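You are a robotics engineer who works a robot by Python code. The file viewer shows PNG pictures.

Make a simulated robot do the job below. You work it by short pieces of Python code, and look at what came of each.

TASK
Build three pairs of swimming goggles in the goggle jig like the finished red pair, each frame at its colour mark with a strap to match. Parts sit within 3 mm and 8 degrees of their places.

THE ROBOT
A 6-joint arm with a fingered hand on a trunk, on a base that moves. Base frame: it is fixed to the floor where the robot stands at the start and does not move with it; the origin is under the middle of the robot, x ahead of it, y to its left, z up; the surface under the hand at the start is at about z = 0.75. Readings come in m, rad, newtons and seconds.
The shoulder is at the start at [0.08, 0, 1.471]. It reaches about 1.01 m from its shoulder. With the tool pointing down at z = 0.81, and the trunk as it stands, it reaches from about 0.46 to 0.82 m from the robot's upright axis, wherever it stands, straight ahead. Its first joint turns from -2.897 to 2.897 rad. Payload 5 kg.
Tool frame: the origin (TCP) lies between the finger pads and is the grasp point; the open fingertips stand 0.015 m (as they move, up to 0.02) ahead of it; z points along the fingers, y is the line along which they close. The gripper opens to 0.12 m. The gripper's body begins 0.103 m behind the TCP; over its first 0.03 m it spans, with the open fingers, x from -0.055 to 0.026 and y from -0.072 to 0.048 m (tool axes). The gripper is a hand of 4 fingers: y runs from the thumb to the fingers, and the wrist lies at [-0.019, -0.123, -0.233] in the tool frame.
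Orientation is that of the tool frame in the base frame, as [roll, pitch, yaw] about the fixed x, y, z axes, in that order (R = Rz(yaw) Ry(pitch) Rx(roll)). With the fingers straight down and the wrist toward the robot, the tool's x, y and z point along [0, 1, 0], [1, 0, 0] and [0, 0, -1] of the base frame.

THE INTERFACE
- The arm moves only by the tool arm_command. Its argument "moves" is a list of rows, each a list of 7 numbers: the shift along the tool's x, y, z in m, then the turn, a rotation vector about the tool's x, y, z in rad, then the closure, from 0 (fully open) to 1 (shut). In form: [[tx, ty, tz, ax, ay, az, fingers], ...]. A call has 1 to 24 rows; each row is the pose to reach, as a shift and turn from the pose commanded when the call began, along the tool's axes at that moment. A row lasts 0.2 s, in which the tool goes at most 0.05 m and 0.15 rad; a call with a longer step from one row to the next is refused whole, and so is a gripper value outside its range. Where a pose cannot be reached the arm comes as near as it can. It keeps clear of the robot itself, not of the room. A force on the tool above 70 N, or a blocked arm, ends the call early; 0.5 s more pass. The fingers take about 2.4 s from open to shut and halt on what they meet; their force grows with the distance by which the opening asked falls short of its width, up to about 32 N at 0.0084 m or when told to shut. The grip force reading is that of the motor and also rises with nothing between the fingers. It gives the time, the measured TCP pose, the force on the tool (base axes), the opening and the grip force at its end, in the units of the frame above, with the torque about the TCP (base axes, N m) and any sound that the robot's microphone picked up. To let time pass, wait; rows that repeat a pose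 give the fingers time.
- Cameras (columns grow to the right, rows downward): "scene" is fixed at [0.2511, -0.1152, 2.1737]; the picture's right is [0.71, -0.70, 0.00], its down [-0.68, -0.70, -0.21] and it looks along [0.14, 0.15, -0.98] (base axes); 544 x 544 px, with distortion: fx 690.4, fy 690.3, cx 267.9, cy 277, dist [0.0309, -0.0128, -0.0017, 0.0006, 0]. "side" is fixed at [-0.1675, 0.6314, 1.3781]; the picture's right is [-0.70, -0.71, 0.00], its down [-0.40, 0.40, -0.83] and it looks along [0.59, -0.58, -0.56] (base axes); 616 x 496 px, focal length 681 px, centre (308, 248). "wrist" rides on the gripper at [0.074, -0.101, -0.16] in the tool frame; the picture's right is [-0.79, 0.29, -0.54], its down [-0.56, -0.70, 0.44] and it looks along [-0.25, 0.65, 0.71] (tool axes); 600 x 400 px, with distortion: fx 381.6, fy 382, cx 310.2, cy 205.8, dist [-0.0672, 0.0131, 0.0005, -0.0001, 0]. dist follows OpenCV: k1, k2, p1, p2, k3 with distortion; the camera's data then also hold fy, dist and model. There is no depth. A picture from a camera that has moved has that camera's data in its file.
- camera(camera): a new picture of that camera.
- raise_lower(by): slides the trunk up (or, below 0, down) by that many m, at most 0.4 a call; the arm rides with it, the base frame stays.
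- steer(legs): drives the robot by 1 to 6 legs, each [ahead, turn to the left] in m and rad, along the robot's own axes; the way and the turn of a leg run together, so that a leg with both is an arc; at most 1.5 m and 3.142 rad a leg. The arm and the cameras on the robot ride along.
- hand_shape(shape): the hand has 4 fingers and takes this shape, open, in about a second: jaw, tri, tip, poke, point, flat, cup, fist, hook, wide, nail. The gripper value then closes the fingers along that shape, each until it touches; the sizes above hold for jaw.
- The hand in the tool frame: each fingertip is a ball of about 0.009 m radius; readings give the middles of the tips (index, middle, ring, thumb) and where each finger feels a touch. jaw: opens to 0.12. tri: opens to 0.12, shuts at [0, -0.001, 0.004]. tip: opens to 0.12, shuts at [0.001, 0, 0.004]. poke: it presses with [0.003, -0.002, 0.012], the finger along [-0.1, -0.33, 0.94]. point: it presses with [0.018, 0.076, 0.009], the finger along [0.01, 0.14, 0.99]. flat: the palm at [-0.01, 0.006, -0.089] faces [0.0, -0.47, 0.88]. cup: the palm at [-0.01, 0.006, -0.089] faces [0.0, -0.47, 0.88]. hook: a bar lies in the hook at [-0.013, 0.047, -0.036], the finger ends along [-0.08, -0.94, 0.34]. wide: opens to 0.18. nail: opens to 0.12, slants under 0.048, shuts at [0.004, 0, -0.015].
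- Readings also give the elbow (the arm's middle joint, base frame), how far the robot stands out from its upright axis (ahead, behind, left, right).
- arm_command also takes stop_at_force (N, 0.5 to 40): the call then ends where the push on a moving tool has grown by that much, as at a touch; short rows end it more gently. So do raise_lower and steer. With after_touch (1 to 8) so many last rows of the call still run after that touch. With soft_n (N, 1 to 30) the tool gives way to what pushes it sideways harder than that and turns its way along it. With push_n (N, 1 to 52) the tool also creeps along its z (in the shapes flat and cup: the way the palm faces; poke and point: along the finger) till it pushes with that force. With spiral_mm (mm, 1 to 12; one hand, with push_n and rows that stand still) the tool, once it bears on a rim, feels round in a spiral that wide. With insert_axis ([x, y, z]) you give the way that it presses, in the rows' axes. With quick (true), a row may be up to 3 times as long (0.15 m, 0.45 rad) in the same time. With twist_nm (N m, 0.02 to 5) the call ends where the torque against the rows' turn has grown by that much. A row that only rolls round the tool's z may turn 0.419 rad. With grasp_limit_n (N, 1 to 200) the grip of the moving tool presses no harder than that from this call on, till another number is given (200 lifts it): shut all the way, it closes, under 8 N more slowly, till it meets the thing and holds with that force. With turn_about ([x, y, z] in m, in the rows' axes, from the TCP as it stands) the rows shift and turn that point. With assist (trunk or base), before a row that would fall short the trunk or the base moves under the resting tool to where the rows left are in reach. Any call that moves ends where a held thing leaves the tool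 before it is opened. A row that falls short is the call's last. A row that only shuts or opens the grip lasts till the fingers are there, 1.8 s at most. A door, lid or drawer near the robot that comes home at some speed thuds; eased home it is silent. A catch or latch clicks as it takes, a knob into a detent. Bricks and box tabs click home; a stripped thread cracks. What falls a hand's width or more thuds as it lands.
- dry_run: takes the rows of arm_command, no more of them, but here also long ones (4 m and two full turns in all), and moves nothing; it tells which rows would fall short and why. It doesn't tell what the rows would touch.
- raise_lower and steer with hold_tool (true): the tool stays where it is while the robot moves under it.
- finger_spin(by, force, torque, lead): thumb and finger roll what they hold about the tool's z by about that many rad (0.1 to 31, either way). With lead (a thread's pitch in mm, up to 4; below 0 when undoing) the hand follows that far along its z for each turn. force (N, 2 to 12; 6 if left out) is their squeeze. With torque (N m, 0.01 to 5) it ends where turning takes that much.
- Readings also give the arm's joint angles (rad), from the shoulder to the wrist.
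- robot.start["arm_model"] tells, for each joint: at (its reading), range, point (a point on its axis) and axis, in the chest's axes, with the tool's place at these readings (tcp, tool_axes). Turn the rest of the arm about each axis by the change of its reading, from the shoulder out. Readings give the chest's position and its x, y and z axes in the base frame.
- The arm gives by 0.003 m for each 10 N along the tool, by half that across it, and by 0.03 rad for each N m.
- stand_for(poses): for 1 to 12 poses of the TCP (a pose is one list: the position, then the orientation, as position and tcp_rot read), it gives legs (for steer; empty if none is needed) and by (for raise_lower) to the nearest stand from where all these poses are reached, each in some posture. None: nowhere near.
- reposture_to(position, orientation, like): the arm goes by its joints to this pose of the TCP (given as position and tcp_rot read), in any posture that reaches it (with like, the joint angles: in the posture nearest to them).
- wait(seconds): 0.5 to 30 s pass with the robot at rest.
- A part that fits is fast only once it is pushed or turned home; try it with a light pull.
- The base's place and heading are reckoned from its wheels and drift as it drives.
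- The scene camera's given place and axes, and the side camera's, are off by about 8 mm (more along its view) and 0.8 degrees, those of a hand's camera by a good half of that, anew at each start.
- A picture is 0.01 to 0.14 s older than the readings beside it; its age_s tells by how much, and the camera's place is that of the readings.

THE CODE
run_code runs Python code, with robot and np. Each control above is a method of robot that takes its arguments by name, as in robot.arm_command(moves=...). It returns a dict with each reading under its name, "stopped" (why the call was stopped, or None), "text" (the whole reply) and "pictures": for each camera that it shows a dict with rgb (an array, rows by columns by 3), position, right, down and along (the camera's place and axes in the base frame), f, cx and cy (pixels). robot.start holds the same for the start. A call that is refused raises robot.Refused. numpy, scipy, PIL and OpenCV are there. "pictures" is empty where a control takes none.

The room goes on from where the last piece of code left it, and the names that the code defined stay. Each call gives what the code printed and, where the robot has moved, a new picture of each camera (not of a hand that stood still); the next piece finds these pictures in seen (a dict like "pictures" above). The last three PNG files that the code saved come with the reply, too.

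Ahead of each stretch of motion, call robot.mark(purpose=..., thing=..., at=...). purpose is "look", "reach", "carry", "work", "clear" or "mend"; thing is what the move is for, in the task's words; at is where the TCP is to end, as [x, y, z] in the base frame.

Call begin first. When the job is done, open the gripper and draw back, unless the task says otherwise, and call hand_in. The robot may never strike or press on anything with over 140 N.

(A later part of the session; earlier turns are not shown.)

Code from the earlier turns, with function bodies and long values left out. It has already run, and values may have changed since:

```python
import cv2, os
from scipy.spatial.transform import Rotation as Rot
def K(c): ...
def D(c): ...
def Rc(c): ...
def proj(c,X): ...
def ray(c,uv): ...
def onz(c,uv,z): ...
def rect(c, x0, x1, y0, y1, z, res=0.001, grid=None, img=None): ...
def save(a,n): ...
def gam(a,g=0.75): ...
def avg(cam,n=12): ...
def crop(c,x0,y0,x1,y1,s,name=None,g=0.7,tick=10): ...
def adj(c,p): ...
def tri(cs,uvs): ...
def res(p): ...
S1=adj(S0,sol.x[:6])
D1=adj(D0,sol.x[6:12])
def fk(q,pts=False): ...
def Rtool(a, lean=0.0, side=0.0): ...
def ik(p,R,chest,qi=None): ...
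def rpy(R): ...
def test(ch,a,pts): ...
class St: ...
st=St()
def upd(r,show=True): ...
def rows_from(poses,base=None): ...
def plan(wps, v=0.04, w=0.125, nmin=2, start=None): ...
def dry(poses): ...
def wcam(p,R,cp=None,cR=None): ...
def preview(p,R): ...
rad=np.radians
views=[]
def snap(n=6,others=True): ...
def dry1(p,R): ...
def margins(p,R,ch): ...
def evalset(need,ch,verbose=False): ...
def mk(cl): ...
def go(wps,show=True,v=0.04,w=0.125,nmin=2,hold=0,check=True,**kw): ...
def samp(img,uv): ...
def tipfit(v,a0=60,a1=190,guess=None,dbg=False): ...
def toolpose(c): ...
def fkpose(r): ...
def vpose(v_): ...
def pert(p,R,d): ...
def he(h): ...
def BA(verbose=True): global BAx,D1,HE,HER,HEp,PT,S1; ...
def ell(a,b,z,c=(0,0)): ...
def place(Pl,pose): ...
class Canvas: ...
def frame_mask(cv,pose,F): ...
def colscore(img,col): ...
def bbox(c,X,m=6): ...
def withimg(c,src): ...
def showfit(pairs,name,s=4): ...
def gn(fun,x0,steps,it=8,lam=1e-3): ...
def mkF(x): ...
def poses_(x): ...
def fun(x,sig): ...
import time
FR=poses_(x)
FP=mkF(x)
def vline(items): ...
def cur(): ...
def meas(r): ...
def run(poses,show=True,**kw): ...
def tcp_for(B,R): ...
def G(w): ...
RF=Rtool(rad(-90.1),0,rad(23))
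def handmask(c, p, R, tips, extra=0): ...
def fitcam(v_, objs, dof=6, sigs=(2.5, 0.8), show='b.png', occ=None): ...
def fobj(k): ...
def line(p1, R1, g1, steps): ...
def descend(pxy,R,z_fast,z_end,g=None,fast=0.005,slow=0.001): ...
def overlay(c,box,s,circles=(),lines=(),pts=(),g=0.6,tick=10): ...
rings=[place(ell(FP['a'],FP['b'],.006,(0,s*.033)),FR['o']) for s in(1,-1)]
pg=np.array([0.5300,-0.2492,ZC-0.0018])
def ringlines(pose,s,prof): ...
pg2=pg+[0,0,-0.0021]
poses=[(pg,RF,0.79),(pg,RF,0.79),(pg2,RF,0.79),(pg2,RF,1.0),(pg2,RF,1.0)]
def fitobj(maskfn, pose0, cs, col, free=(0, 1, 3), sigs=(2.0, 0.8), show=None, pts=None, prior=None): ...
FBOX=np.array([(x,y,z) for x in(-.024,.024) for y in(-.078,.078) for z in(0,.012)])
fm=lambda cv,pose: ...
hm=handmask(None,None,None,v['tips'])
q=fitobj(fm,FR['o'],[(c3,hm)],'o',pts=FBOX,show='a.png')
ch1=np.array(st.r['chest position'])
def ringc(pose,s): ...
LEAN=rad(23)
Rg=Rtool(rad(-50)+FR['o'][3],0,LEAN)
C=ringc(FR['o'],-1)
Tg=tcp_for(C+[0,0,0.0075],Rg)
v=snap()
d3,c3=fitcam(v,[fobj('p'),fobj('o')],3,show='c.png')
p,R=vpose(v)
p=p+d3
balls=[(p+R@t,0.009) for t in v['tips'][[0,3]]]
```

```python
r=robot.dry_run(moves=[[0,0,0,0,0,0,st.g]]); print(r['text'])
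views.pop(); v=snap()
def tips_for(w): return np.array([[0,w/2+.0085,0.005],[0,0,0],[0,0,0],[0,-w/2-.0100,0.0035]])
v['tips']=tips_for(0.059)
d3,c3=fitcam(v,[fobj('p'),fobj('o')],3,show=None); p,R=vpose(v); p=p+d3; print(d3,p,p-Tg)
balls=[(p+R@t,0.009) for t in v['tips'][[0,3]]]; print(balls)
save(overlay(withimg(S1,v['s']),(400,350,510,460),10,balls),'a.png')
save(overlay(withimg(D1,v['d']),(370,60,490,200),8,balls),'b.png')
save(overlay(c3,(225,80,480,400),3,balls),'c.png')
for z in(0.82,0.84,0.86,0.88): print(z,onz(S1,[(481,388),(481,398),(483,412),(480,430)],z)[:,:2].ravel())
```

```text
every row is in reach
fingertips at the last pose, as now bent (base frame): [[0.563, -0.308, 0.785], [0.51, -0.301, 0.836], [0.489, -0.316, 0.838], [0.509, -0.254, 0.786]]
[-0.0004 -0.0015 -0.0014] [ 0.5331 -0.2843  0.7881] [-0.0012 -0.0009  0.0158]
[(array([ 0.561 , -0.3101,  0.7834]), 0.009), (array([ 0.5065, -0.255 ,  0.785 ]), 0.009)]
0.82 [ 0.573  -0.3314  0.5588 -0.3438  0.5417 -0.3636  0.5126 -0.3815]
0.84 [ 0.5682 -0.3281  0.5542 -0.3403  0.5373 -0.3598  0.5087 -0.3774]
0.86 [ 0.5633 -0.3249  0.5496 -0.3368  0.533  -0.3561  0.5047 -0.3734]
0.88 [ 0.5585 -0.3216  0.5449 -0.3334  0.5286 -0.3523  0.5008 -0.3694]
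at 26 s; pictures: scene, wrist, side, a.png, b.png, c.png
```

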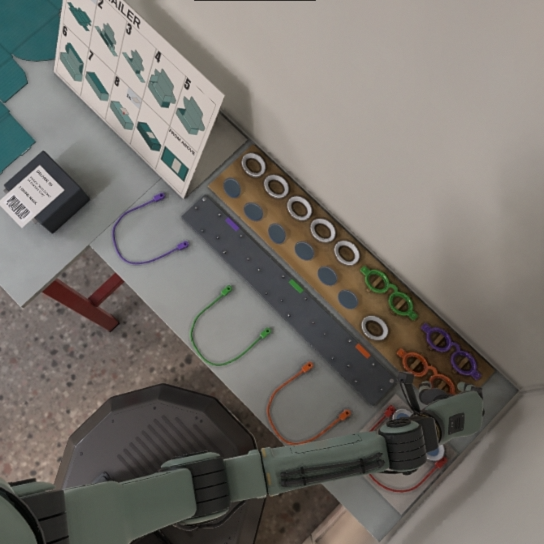

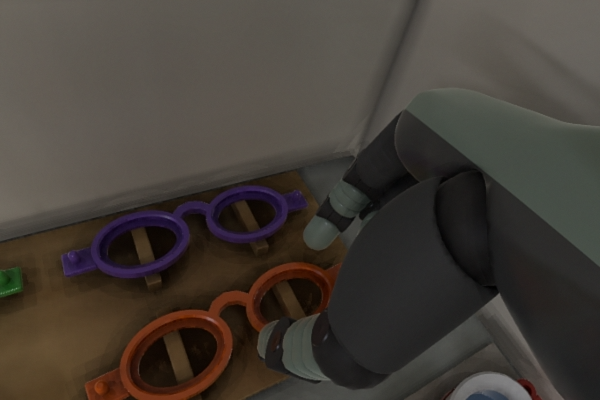

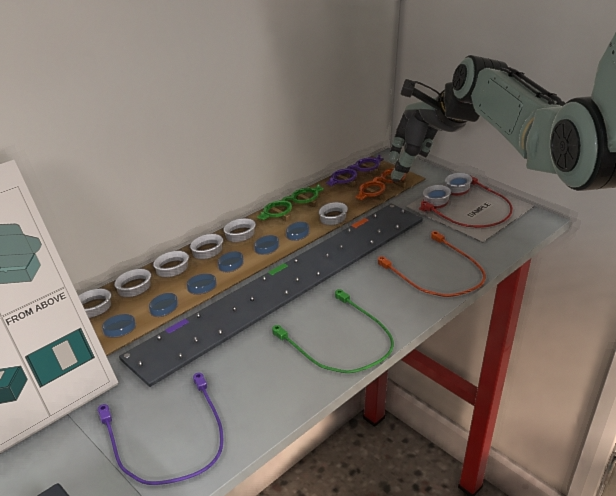

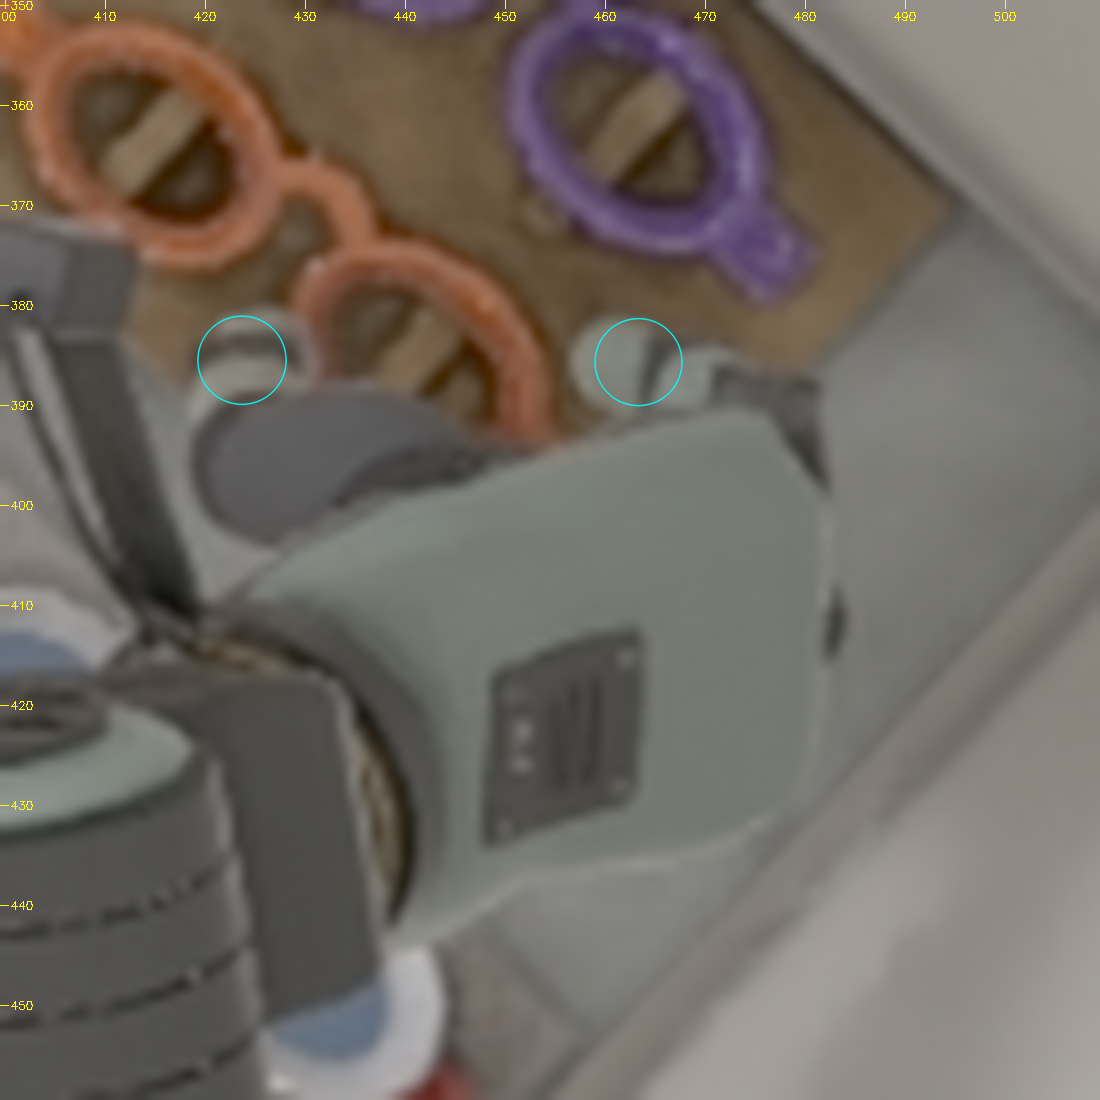

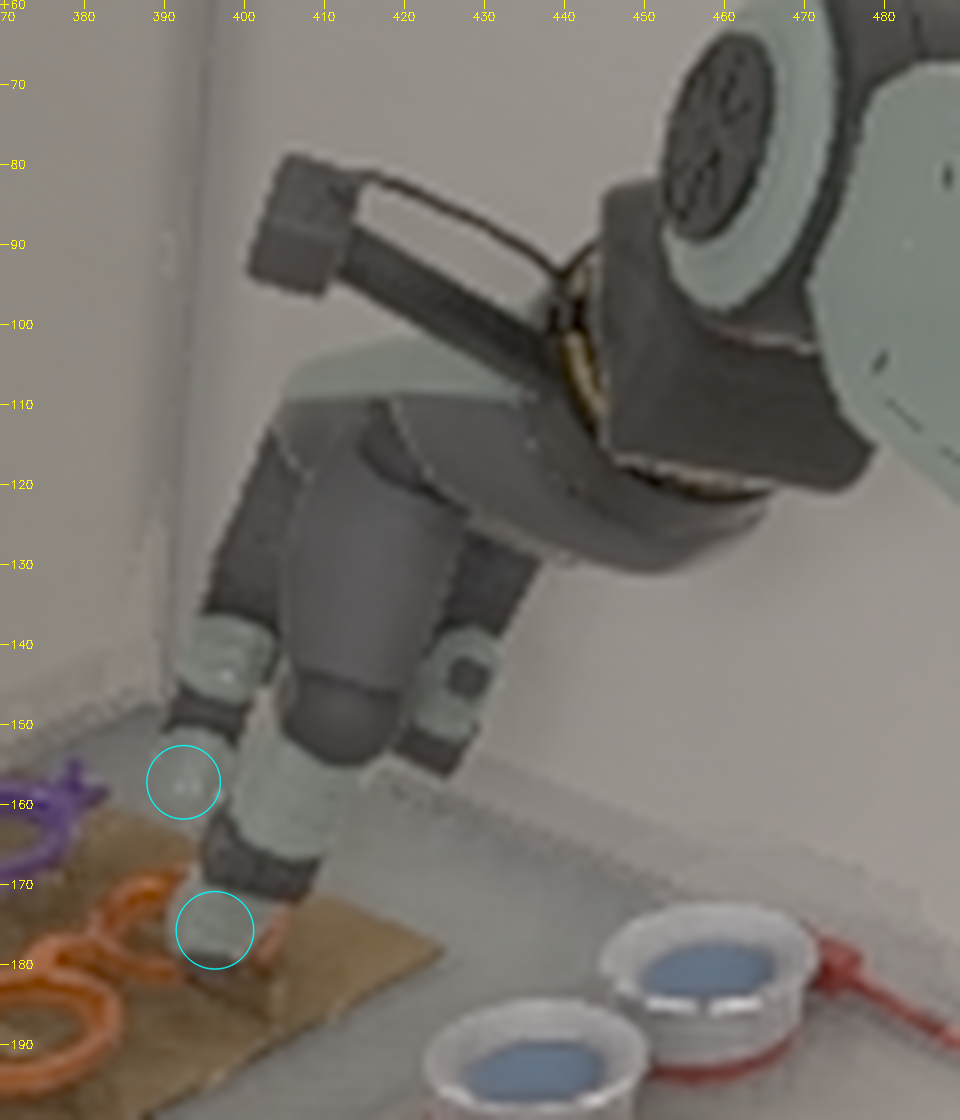

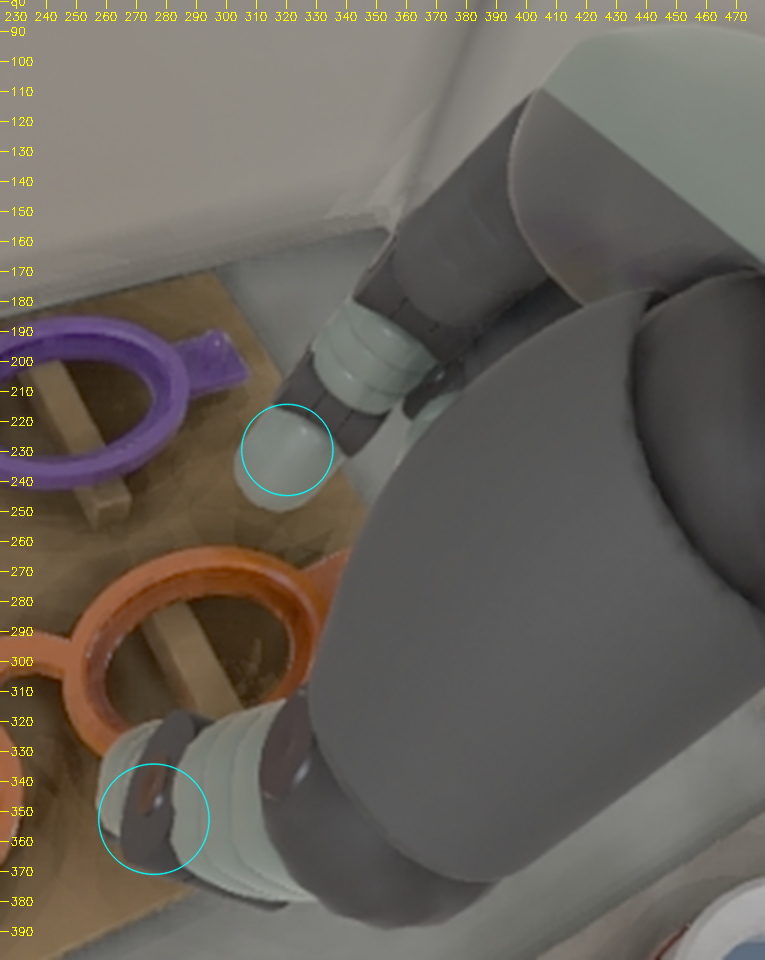

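```python
for i in range(3):
    time.sleep(0.6); c=robot.camera(camera='wrist')['pictures']['wrist']; c['rgbf']=c['rgb'].astype(np.float32)
    vv={'w':c,'p':p,'R':R,'tips':v['tips']}; print(tipfit(vv,guess=(318,233),a0=30,a1=200)[0],c['age_s'])
print(robot.dry_run(moves=[[0,0,0,0,0,0,st.g]])['text'], st.g)
cT=wcam(np.zeros(3),np.eye(3),HEp,HER)
for y in (0.025,0.033,0.038): print(y,proj(cT,np.array([0,y,0.005])))
for l in st.log: print(l['t'],l['gripper_width'],l['fingertips'][0],l['fingertips'][3])
```

```text
[317.8242 234.5052  15.2914] 0.118
[317.8521 234.4861  15.307 ] 0.118
[317.8531 234.5318  15.2884] 0.118
every row is in reach
fingertips at the last pose, as now bent (base frame): [[0.563, -0.308, 0.785], [0.51, -0.301, 0.836], [0.489, -0.316, 0.838], [0.509, -0.254, 0.786]] 0.5083333333333333
0.025 [313.8458 246.1756]
0.033 [317.7556 235.6471]
0.038 [320.1072 229.3117]
2.4 0.1197 [0.0084, 0.068, 0.0034] [0.0007, -0.069, 0.0018]
3.3 0.1161 [-0.0004, 0.0643, 0.0052] [-0.0006, -0.0703, 0.002]
4.8 0.0862 [-0.0002, 0.0519, 0.0051] [-0.0001, -0.0519, 0.0042]
7.7 0.0797 [-0.0002, 0.0488, 0.0049] [-0.0004, -0.051, 0.0037]
8.9 0.0797 [-0.0002, 0.0488, 0.0049] [-0.0004, -0.051, 0.0037]
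10.6 0.047 [0.001, 0.0291, 0.004] [0.0005, -0.0328, 0.0033]
12.3 0.0483 [-0.001, 0.0329, 0.0047] [-0.0001, -0.0346, 0.003]
14.2 0.0483 [-0.001, 0.0329, 0.0047] [-0.0001, -0.0346, 0.003]
15.4 0.0486 [-0.001, 0.0329, 0.0047] [-0.0001, -0.0346, 0.003]
19.3 0.0127 [0.0018, 0.0118, 0.0046] [-0.0008, -0.0143, 0.0037]
21.9 0.0155 [0.0024, 0.0157, 0.0053] [-0.0005, -0.0172, 0.0036]
23.2 0.0004 [0.0015, 0.0098, 0.0049] [0.0001, -0.0119, 0.004]
25.5 0.0318 [0.0003, 0.0264, 0.0051] [-0.0004, -0.0282, 0.004]
at 26 s; pictures: scene, wrist, side
```

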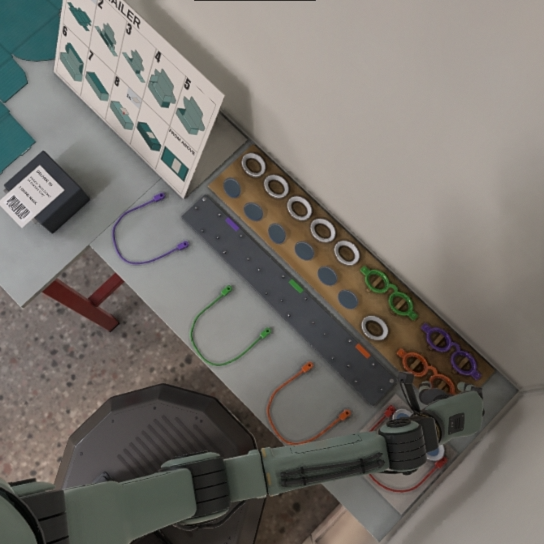

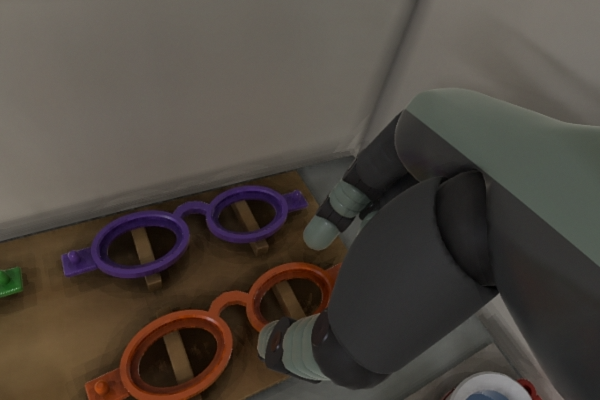

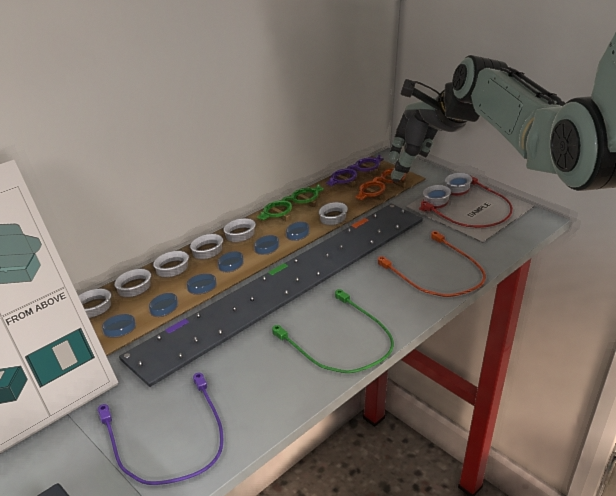

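```python
st.est=(p,Rg)
r=run(line(Tg,Rg,st.g,[0.25,0.5,0.75,0.92,1.0]),stop_at_force=4)
if r['stopped'] is None:
    st.est=(Tg.copy(),Rg)
    r=run([(Tg,Rg,1.0)]*2,grasp_limit_n=8); st.est=(Tg.copy(),Rg)
v=snap()
d3,c3=fitcam(v,[fobj('p')],3,show=None); p,R=vpose(v); p=p+d3; print(d3,p,p-Tg)
hm=handmask(None,None,None,v['tips'])
q=fitobj(fm,FR['o'],[(c3,hm)],'o',pts=FBOX,show='a.png'); print(q,np.degrees(q[3]))
```

```text
t 27.3 pos [ 0.5366 -0.281   0.7733] rot [-179.79  -22.75   44.23] F [-0.7, -0.4, -0.2] T [-0.02, -0.01, -0.01] w 0.0575 ff 0.2 stopped None
    fingertips: [[-0.0002, 0.0379, 0.005], [-0.0108, -0.0037, -0.0546], [-0.0331, -0.008, -0.0661], [0.0, -0.0403, 0.0042]]
    joints allow a turn about the tool's z of: [1.571, -1.047]
   target [ 0.5343 -0.2834  0.7723] meas [ 0.5366 -0.2816  0.7731] rot err deg [-0.07  0.3  -0.04]
t 28.6 pos [ 0.5365 -0.2809  0.7738] rot [-179.91  -22.75   44.23] F [0.1, -0.7, 1.3] T [-0.03, -0.05, 0.03] w 0.0411 ff 8.1 stopped None
    mean force: [0.03, 0.47, 0.07]
    fingertips: [[0.0007, 0.0296, 0.005], [-0.0111, -0.0033, -0.0599], [-0.0327, -0.0074, -0.0694], [0.0006, -0.0306, 0.0027]]
    touch: [[-0.0017, 0.0246, 0.0066], -, -, [0.0008, -0.024, 0.0053]]
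    joints allow a turn about the tool's z of: [1.571, -1.047]
   target [ 0.5343 -0.2834  0.7723] meas [ 0.5364 -0.2814  0.7734] rot err deg [-0.1   0.26 -0.06]
[-0.0012 -0.0006 -0.    ] [ 0.5343 -0.283   0.7728] [0.     0.0004 0.0005]
[ 0.5346 -0.2495  0.7612  0.0566  0.      0.    ] 3.2418120650696434
at 29 s; pictures: scene, wrist, side, a.png
```

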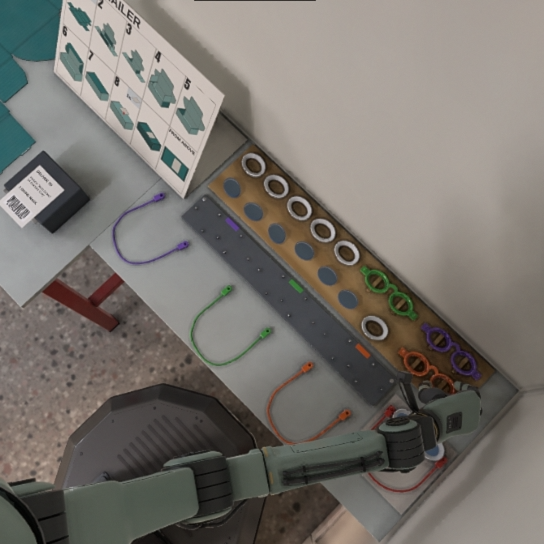

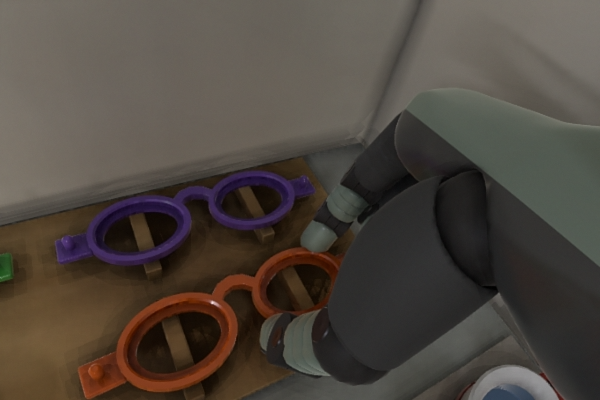

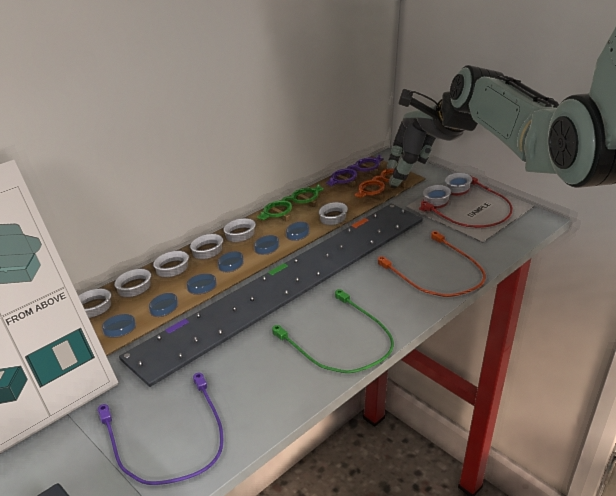

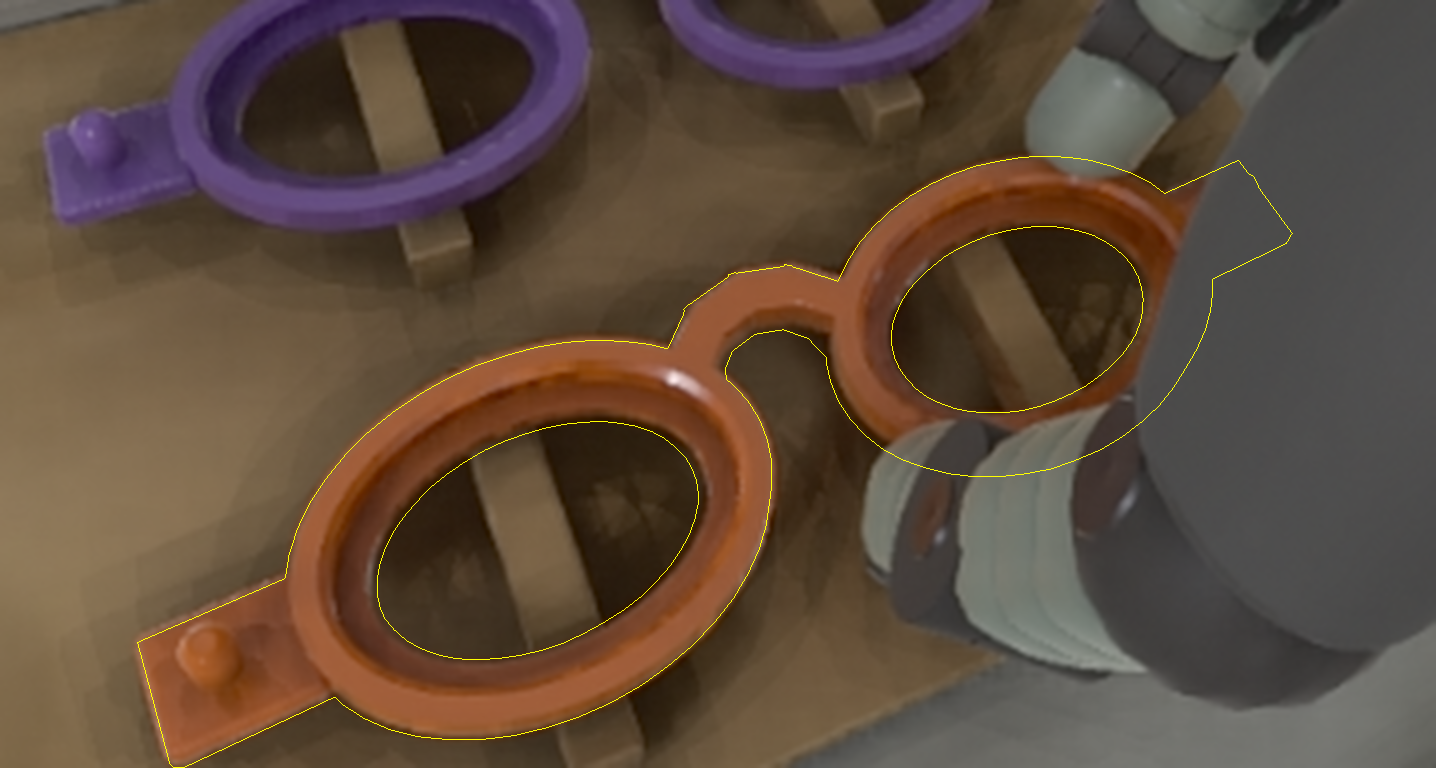

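```python
def P6(q):
    q=np.r_[q,np.zeros(6-len(q))]; return q[:3].copy(),Rot.from_euler('xyz',[q[4],q[5],q[3]]).as_matrix()
def Q6(p,R):
    e=Rot.from_matrix(R).as_euler('xyz'); return np.r_[p,e[2],e[0],e[1]]
def inhand(tool,q):
    po,Ro=P6(q); return tool[1].T@(po-tool[0]),tool[1].T@Ro
def toolfor(H,q):
    po,Ro=P6(q); R=Ro@H[1].T; return po-R@H[0],R
def objat(tool,H): return Q6(tool[0]+tool[1]@H[0],tool[1]@H[1])
def nests():
    yaw=-np.arctan2(PT['pL'][0]-PT['oR'][0],PT['pL'][1]-PT['oR'][1])
    return {k:np.r_[np.mean([PT[k+n] for n in('TL','TR','BL','BR','L','R')],0)[:2],PT['mO'][2],yaw] for k in 'pgo'}
NEST=nests(); print(NEST)
H=inhand((p,R),q); st.est=(p,R)
Tp,Rp=toolfor(H,NEST['o']); print(Tp)
robot.mark(purpose='carry',thing='orange frame',at=list(Tp))
go([(p+[0,0,0.012],R,1),(p+[-0.008,0.01,0.030],R,1),(Tp+[0.012,-0.018,0.036],Rp,1),(Tp+[0,0,0.016],Rp,1)],v=0.03)
v=snap()
crop(v['w'],0,100,420,400,3.5,'a.png',tick=20)
```

```text
{'p': array([ 0.4483,  0.2577,  0.7555, -0.0039]), 'g': array([ 0.4476,  0.0672,  0.7555, -0.0039]), 'o': array([ 0.4471, -0.1234,  0.7555, -0.0039])}
[ 0.4448 -0.1568  0.7671]
t 30.7 pos [ 0.4458 -0.1556  0.7849] rot [-179.68  -23.09   40.74] F [-0.8, -0.1, 0.3] T [-0.01, -0.02, 0.0] w 0.0421 ff 8.4 stopped None
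    fingertips: [[0.0002, 0.029, 0.0049], [-0.0113, -0.0031, -0.0684], [-0.033, -0.0043, -0.0781], [0.0001, -0.0309, 0.0029]]
    touch: [[-0.0017, 0.024, 0.0051], -, -, [0.0003, -0.0228, 0.0048]]
    joints allow a turn about the tool's z of: [2.618, -3.142]
   target [ 0.4448 -0.1568  0.7831] meas [ 0.4456 -0.1555  0.7844] rot err deg [ 0.34 -0.03  0.03]
at 31 s; pictures: scene, wrist, side, a.png
```

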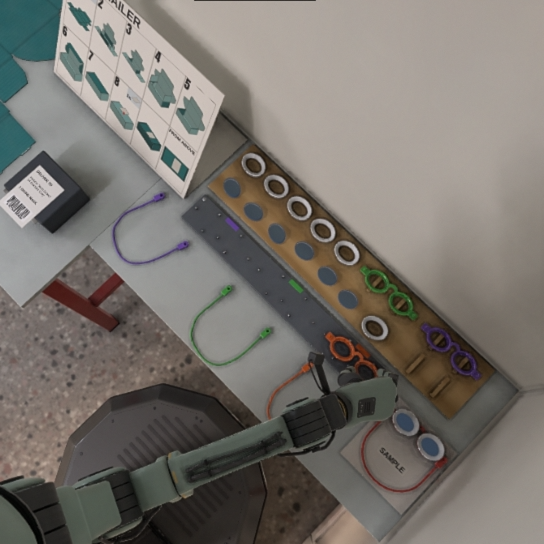

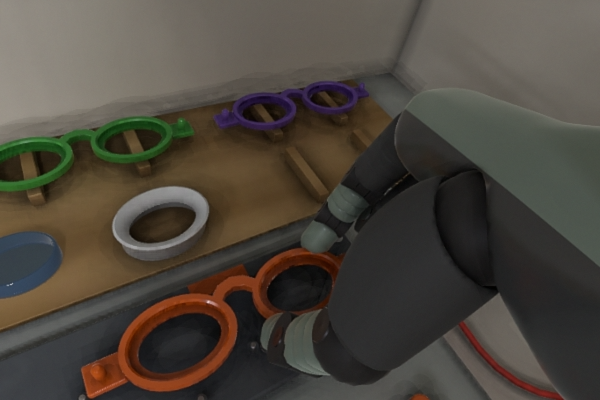

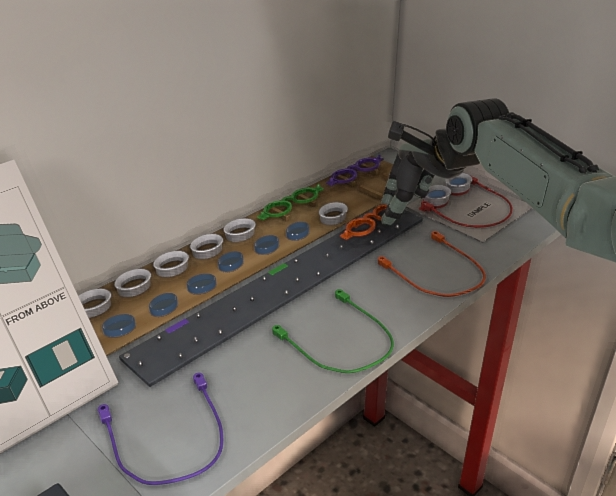

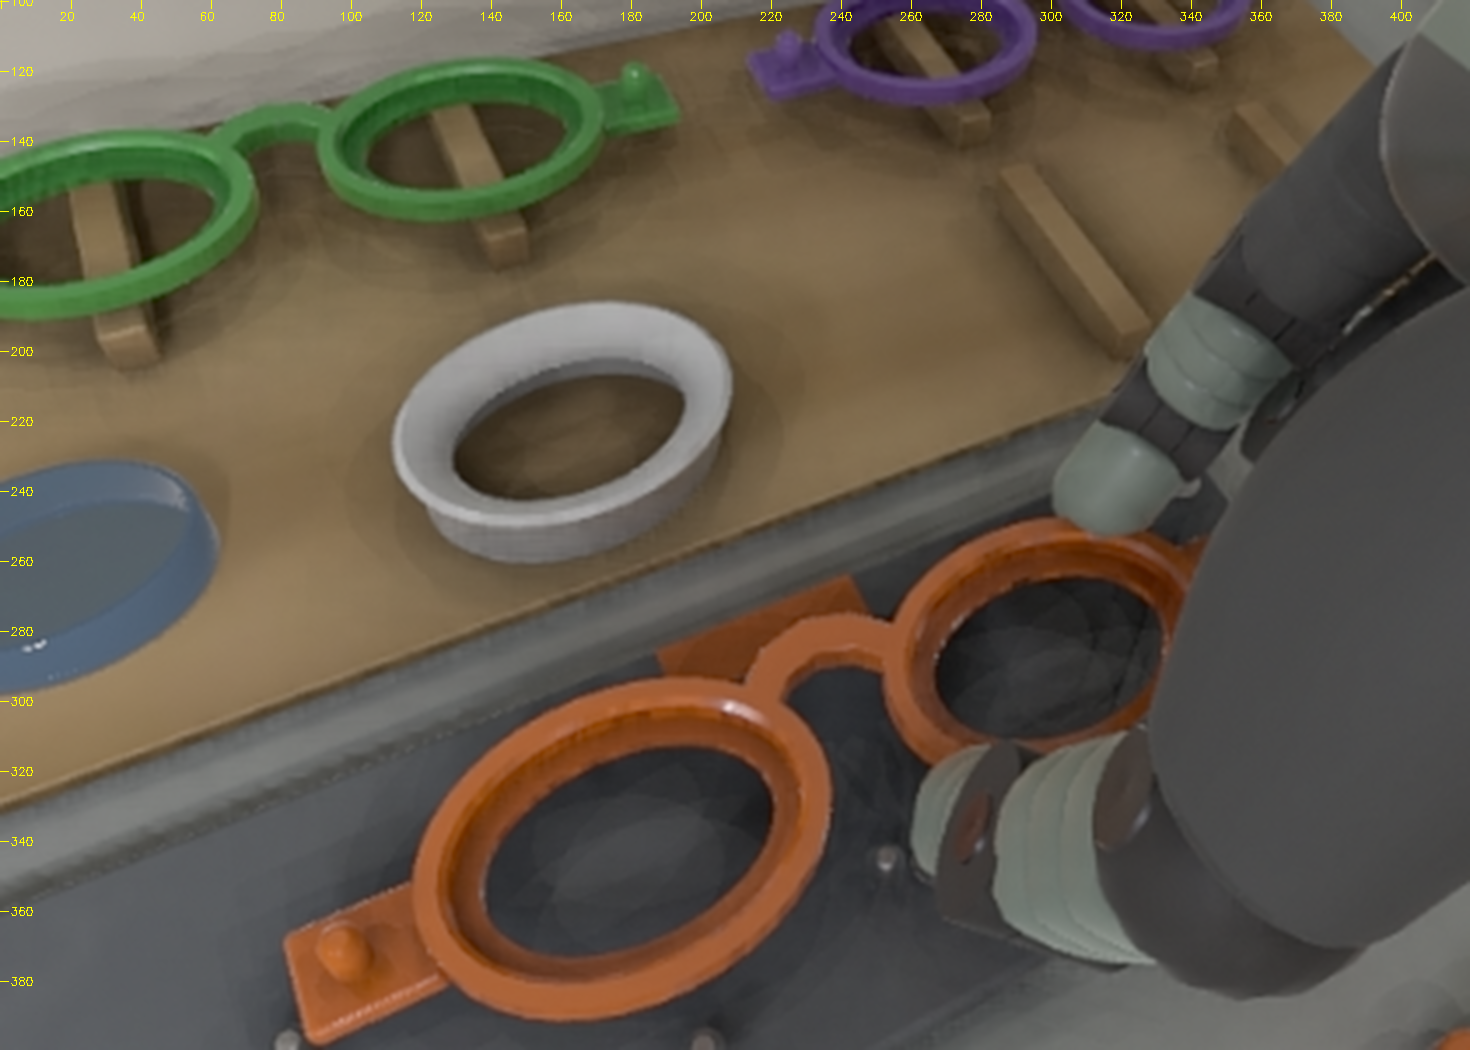

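```python
ZJ=PT['mO'][2]
for n,uv in zip(('mO1','mO2','mO3','mO4'),[(206.3,296.5),(239,266.3),(248.6,275.7),(216.7,306.8)]): PT[n]=onz(views[3]['c'],uv,ZJ)[0]
for n,uv in zip(('mG1','mG2','mG3','mG4'),[(160.2,259.3),(202.2,250),(206,261),(164,271.8)]): PT[n]=onz(views[2]['c'],uv,ZJ)[0]
for n,uv in zip(('mP1','mP2','mP3','mP4'),[(130,251.7),(173.7,256.3),(173.7,268.3),(129.2,263.8)]): PT[n]=onz(views[0]['c'],uv,ZJ)[0]
print({n:PT[n][:2] for n in PT if n[0]=='m'})
def locate(v_,pts={},objs=(),dof=3,sigs=(2.0,0.8),show=None,occ=None,wp=4.0,verbose=True):
    p,R=vpose(v_); p=p+BIAS; src=v_['w']; hm=handmask(src,p,R,v_['tips'])
    if occ is not None: hm=np.maximum(hm,occ)
    def cam(d):
        pp,RR=pert(p,R,np.r_[d,np.zeros(6-len(d))]); return withimg(wcam(pp,RR,HEp,HER),src)
    its=[]
    for fn,col,X in objs:
        b=bbox(cam(np.zeros(6)),X,10)
        if b[2]-b[0]<4 or b[3]-b[1]<4: continue
        its.append((fn,b,(colscore(src['rgbf'],col) if isinstance(col,str) else col(src))[b[1]:b[3],b[0]:b[2]],1-hm[b[1]:b[3],b[0]:b[2]]))
    X=np.array([PT[n] for n in pts]); U=np.array(list(pts.values()),float)
    def f(d,sig):
        c=cam(d); out=[]
        for fn,b,sc,wt in its:
            cv=Canvas(c,b); out.append(cv2.GaussianBlur((cv.down(fn(cv))-sc)*wt,(0,0),sig).ravel())
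        if len(pts): out.append(((proj(c,X)-U)*wp).ravel())
        return np.concatenate(out+[d/np.array([.0006,.0006,.0006,.0006,.0006,.0006])[:len(d)]])
    d=np.zeros(dof)
    for sg in sigs: d,c_=gn(lambda d:f(d,sg),d,[.0003,.0003,.0003,.002,.002,.002][:dof],5)
    c=cam(d); tool=pert(p,R,np.r_[d,np.zeros(6-len(d))]); v_['c']=c; v_['tool']=tool; v_['hm']=hm
    if verbose: print('locate d',d,'tool',tool[0],'pt res',(proj(c,X)-U).round(1).tolist() if len(pts) else '')
    if show and its: showfit([(Canvas(c,b),fn(Canvas(c,b))) for fn,b,sc,wt in its],show)
    return tool,c,hm
BIAS=np.array([-0.0004,-0.0012,-0.0008])
pts={'oL':(81.5,397.5),'oBL':(201,398.2),'oN':(253,344.5),'mO1':(187.5,286),'mO2':(242.3,264.3)}
tool,c,hm=locate(v,pts,dof=3)
tool,c,hm=locate(v,pts,[fobj('g'),fobj('p')],dof=6)
def markmask(c,k,grow=2):
    m=np.zeros(c['rgb'].shape[:2],np.uint8); cv2.fillPoly(m,[np.round(proj(c,np.array([PT['m'+k.upper()+str(i)] for i in(1,2,3,4)]))).astype(np.int32)],1); return cv2.dilate(m,np.ones((2*grow+1,)*2,np.uint8))
q0_=objat(tool,H); print('predicted',q0_)
q=fitobj(fm,q0_,[(c,np.maximum(hm,markmask(c,'o')))],'o',free=range(6),pts=FBOX,show='a.png',prior=[.001,.001,.0005,.02,.02,.02]); print(q,np.degrees(q[3:]),'rel',q[:4]-NEST['o'])
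T_=lambda X:place(X,P6(q))
L=[T_(ell(.027,.0208,.006,(0,s*.033))) for s in(1,-1)]+[T_(np.array([(-.007,.06,.003),(-.007,.075,.003),(.007,.075,.003),(.007,.06,.003)]))]
save(np.vstack([overlay(withimg(D1,v['d']),(330,195,410,250),12,(),L),overlay(withimg(S1,v['s']),(315,320,395,390),12,(),L)]),'b.png')
```

```text
{'mG': array([0.4774, 0.0678]), 'mO': array([ 0.4771, -0.1228]), 'mP': array([0.4781, 0.2579]), 'mO1': array([ 0.4824, -0.1057]), 'mO2': array([ 0.4823, -0.1404]), 'mO3': array([ 0.4721, -0.1404]), 'mO4': array([ 0.4721, -0.1058]), 'mG1': array([0.4827, 0.0844]), 'mG2': array([0.4823, 0.05  ]), 'mG3': array([0.4725, 0.0501]), 'mG4': array([0.4723, 0.0845]), 'mP1': array([0.483 , 0.2749]), 'mP2': array([0.4832, 0.2408]), 'mP3': array([0.4729, 0.2404]), 'mP4': array([0.4731, 0.2746])}
locate d [0.0002 0.0004 0.0015] tool [ 0.445  -0.1566  0.7845] pt res [[1.4, 0.8], [0.0, 0.7], [-0.2, 0.2], [-1.4, -0.8], [-0.1, -1.5]]
locate d [-0.      0.0004  0.0021  0.0003 -0.0011  0.0004] tool [ 0.4449 -0.1566  0.7851] pt res [[1.7, 0.8], [-0.1, 0.6], [-0.4, 0.3], [-1.5, -0.5], [-0.2, -1.1]]
predicted [ 0.4472 -0.123   0.7737 -0.003   0.0052 -0.0013]
[ 0.447  -0.1235  0.7729 -0.0216 -0.0297 -0.0246] [-1.239  -1.7036 -1.408 ] rel [-0.0001 -0.0001  0.0174 -0.0178]
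at 31 s; pictures: a.png, b.png
```

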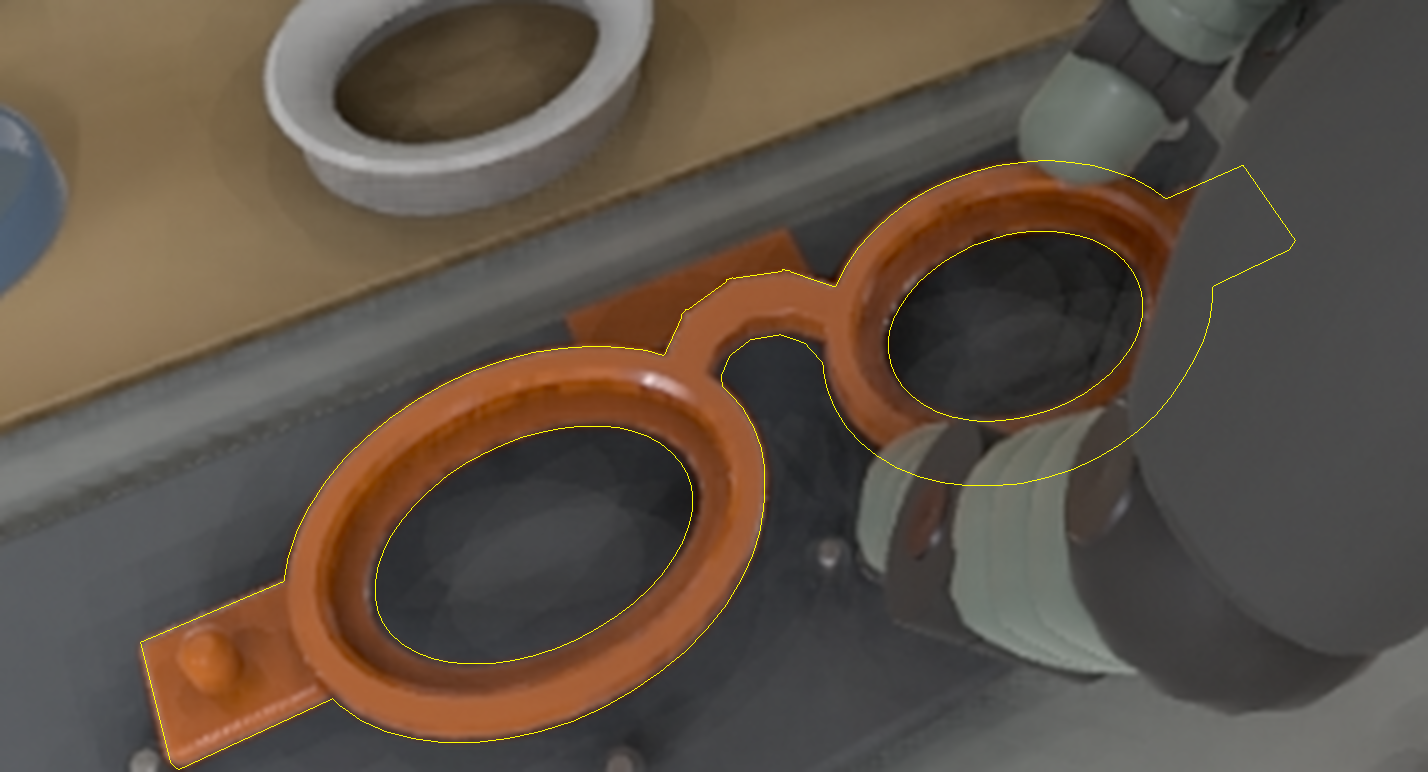

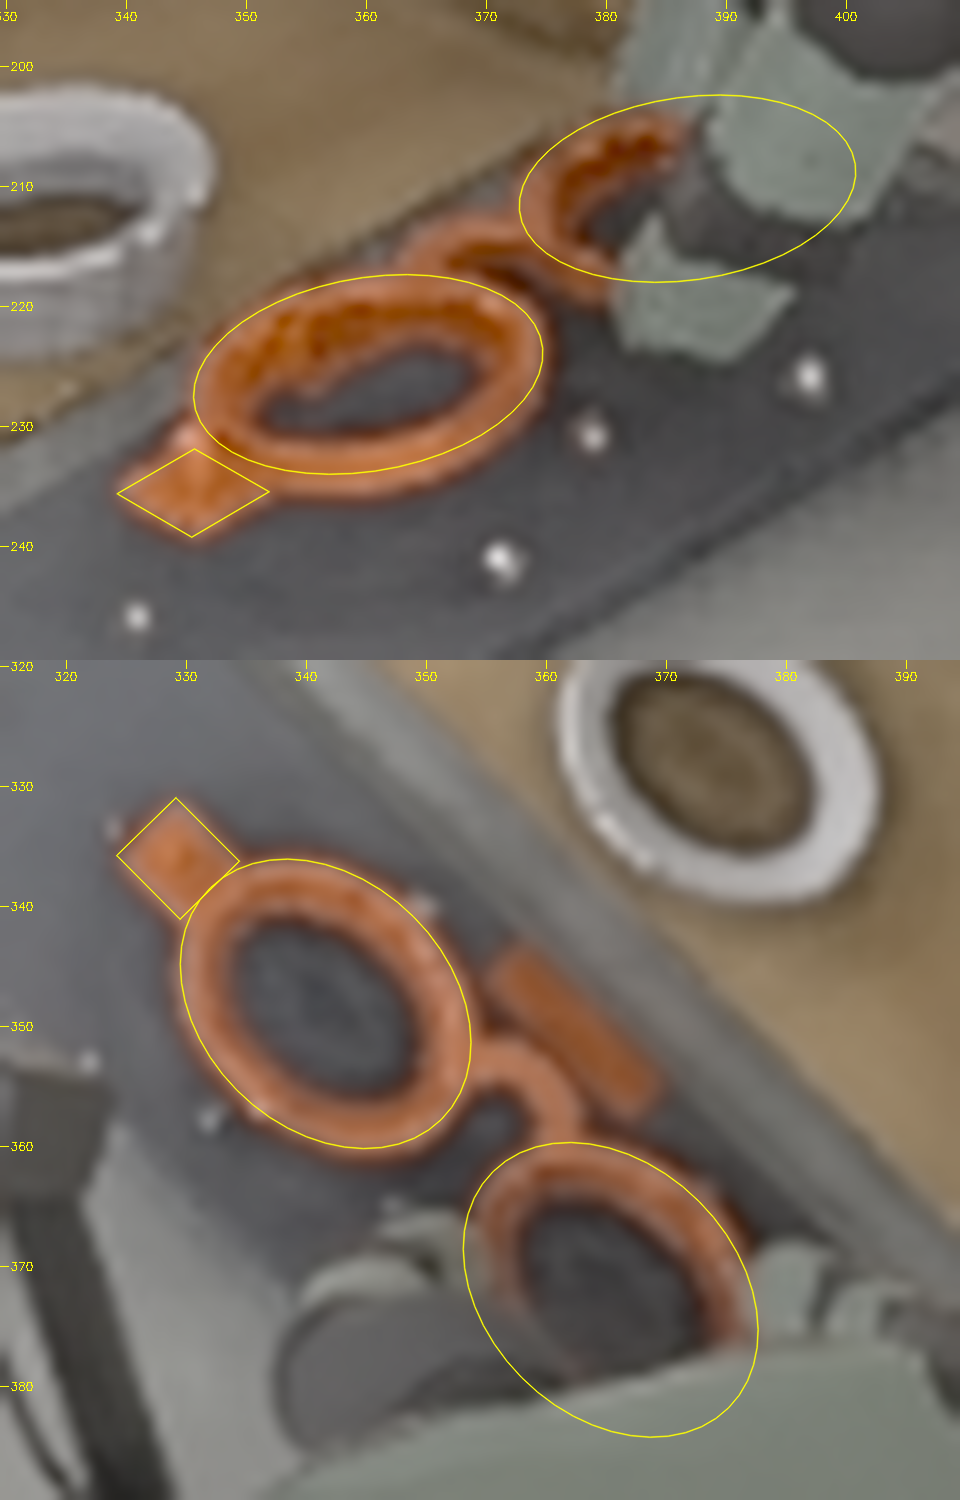

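```python
H=inhand(tool,q); st.est=tool
qt=np.r_[NEST['o'][:3],NEST['o'][3]-0.005,q[4],q[5]]
Tp,Rp=toolfor(H,qt); print(Tp)
r=run(descend(Tp,Rp,0.776,0.768),stop_at_force=2.5)
v=snap()
crop(v['w'],0,200,420,400,3.5,'a.png',tick=20); crop(v['d'],330,195,410,255,12,'b.png')
```

```text
[ 0.4454 -0.1564  0.7677]
t 32.6 pos [ 0.4458 -0.1538  0.7729] rot [-179.62  -22.98   41.2 ] F [-0.2, 1.6, 0.6] T [-0.04, -0.01, 0.03] w 0.0421 ff 8.0 stopped stopped in row 7: the force on the tool changed by as much as was asked; the commanded pose now lies on the row's line, as far along as the tool got
    fingertips: [[-0.0003, 0.0305, 0.005], [-0.0113, -0.0031, -0.0684], [-0.033, -0.0043, -0.0781], [0.0001, -0.0309, 0.0029]]
    touch: [[-0.0019, 0.0244, 0.0059], -, -, [0.0014, -0.0225, 0.0047]]
    joints allow a turn about the tool's z of: [2.618, -3.142]
    stopped in row 7: the force on the tool changed by as much as was asked; the commanded pose now lies on the row's line, as far along as the tool got
   target [ 0.4454 -0.1564  0.768 ] meas [ 0.4459 -0.155   0.7738] rot err deg [ 0.05  0.06 -0.24]
at 33 s; pictures: scene, wrist, side, a.png, b.png
```

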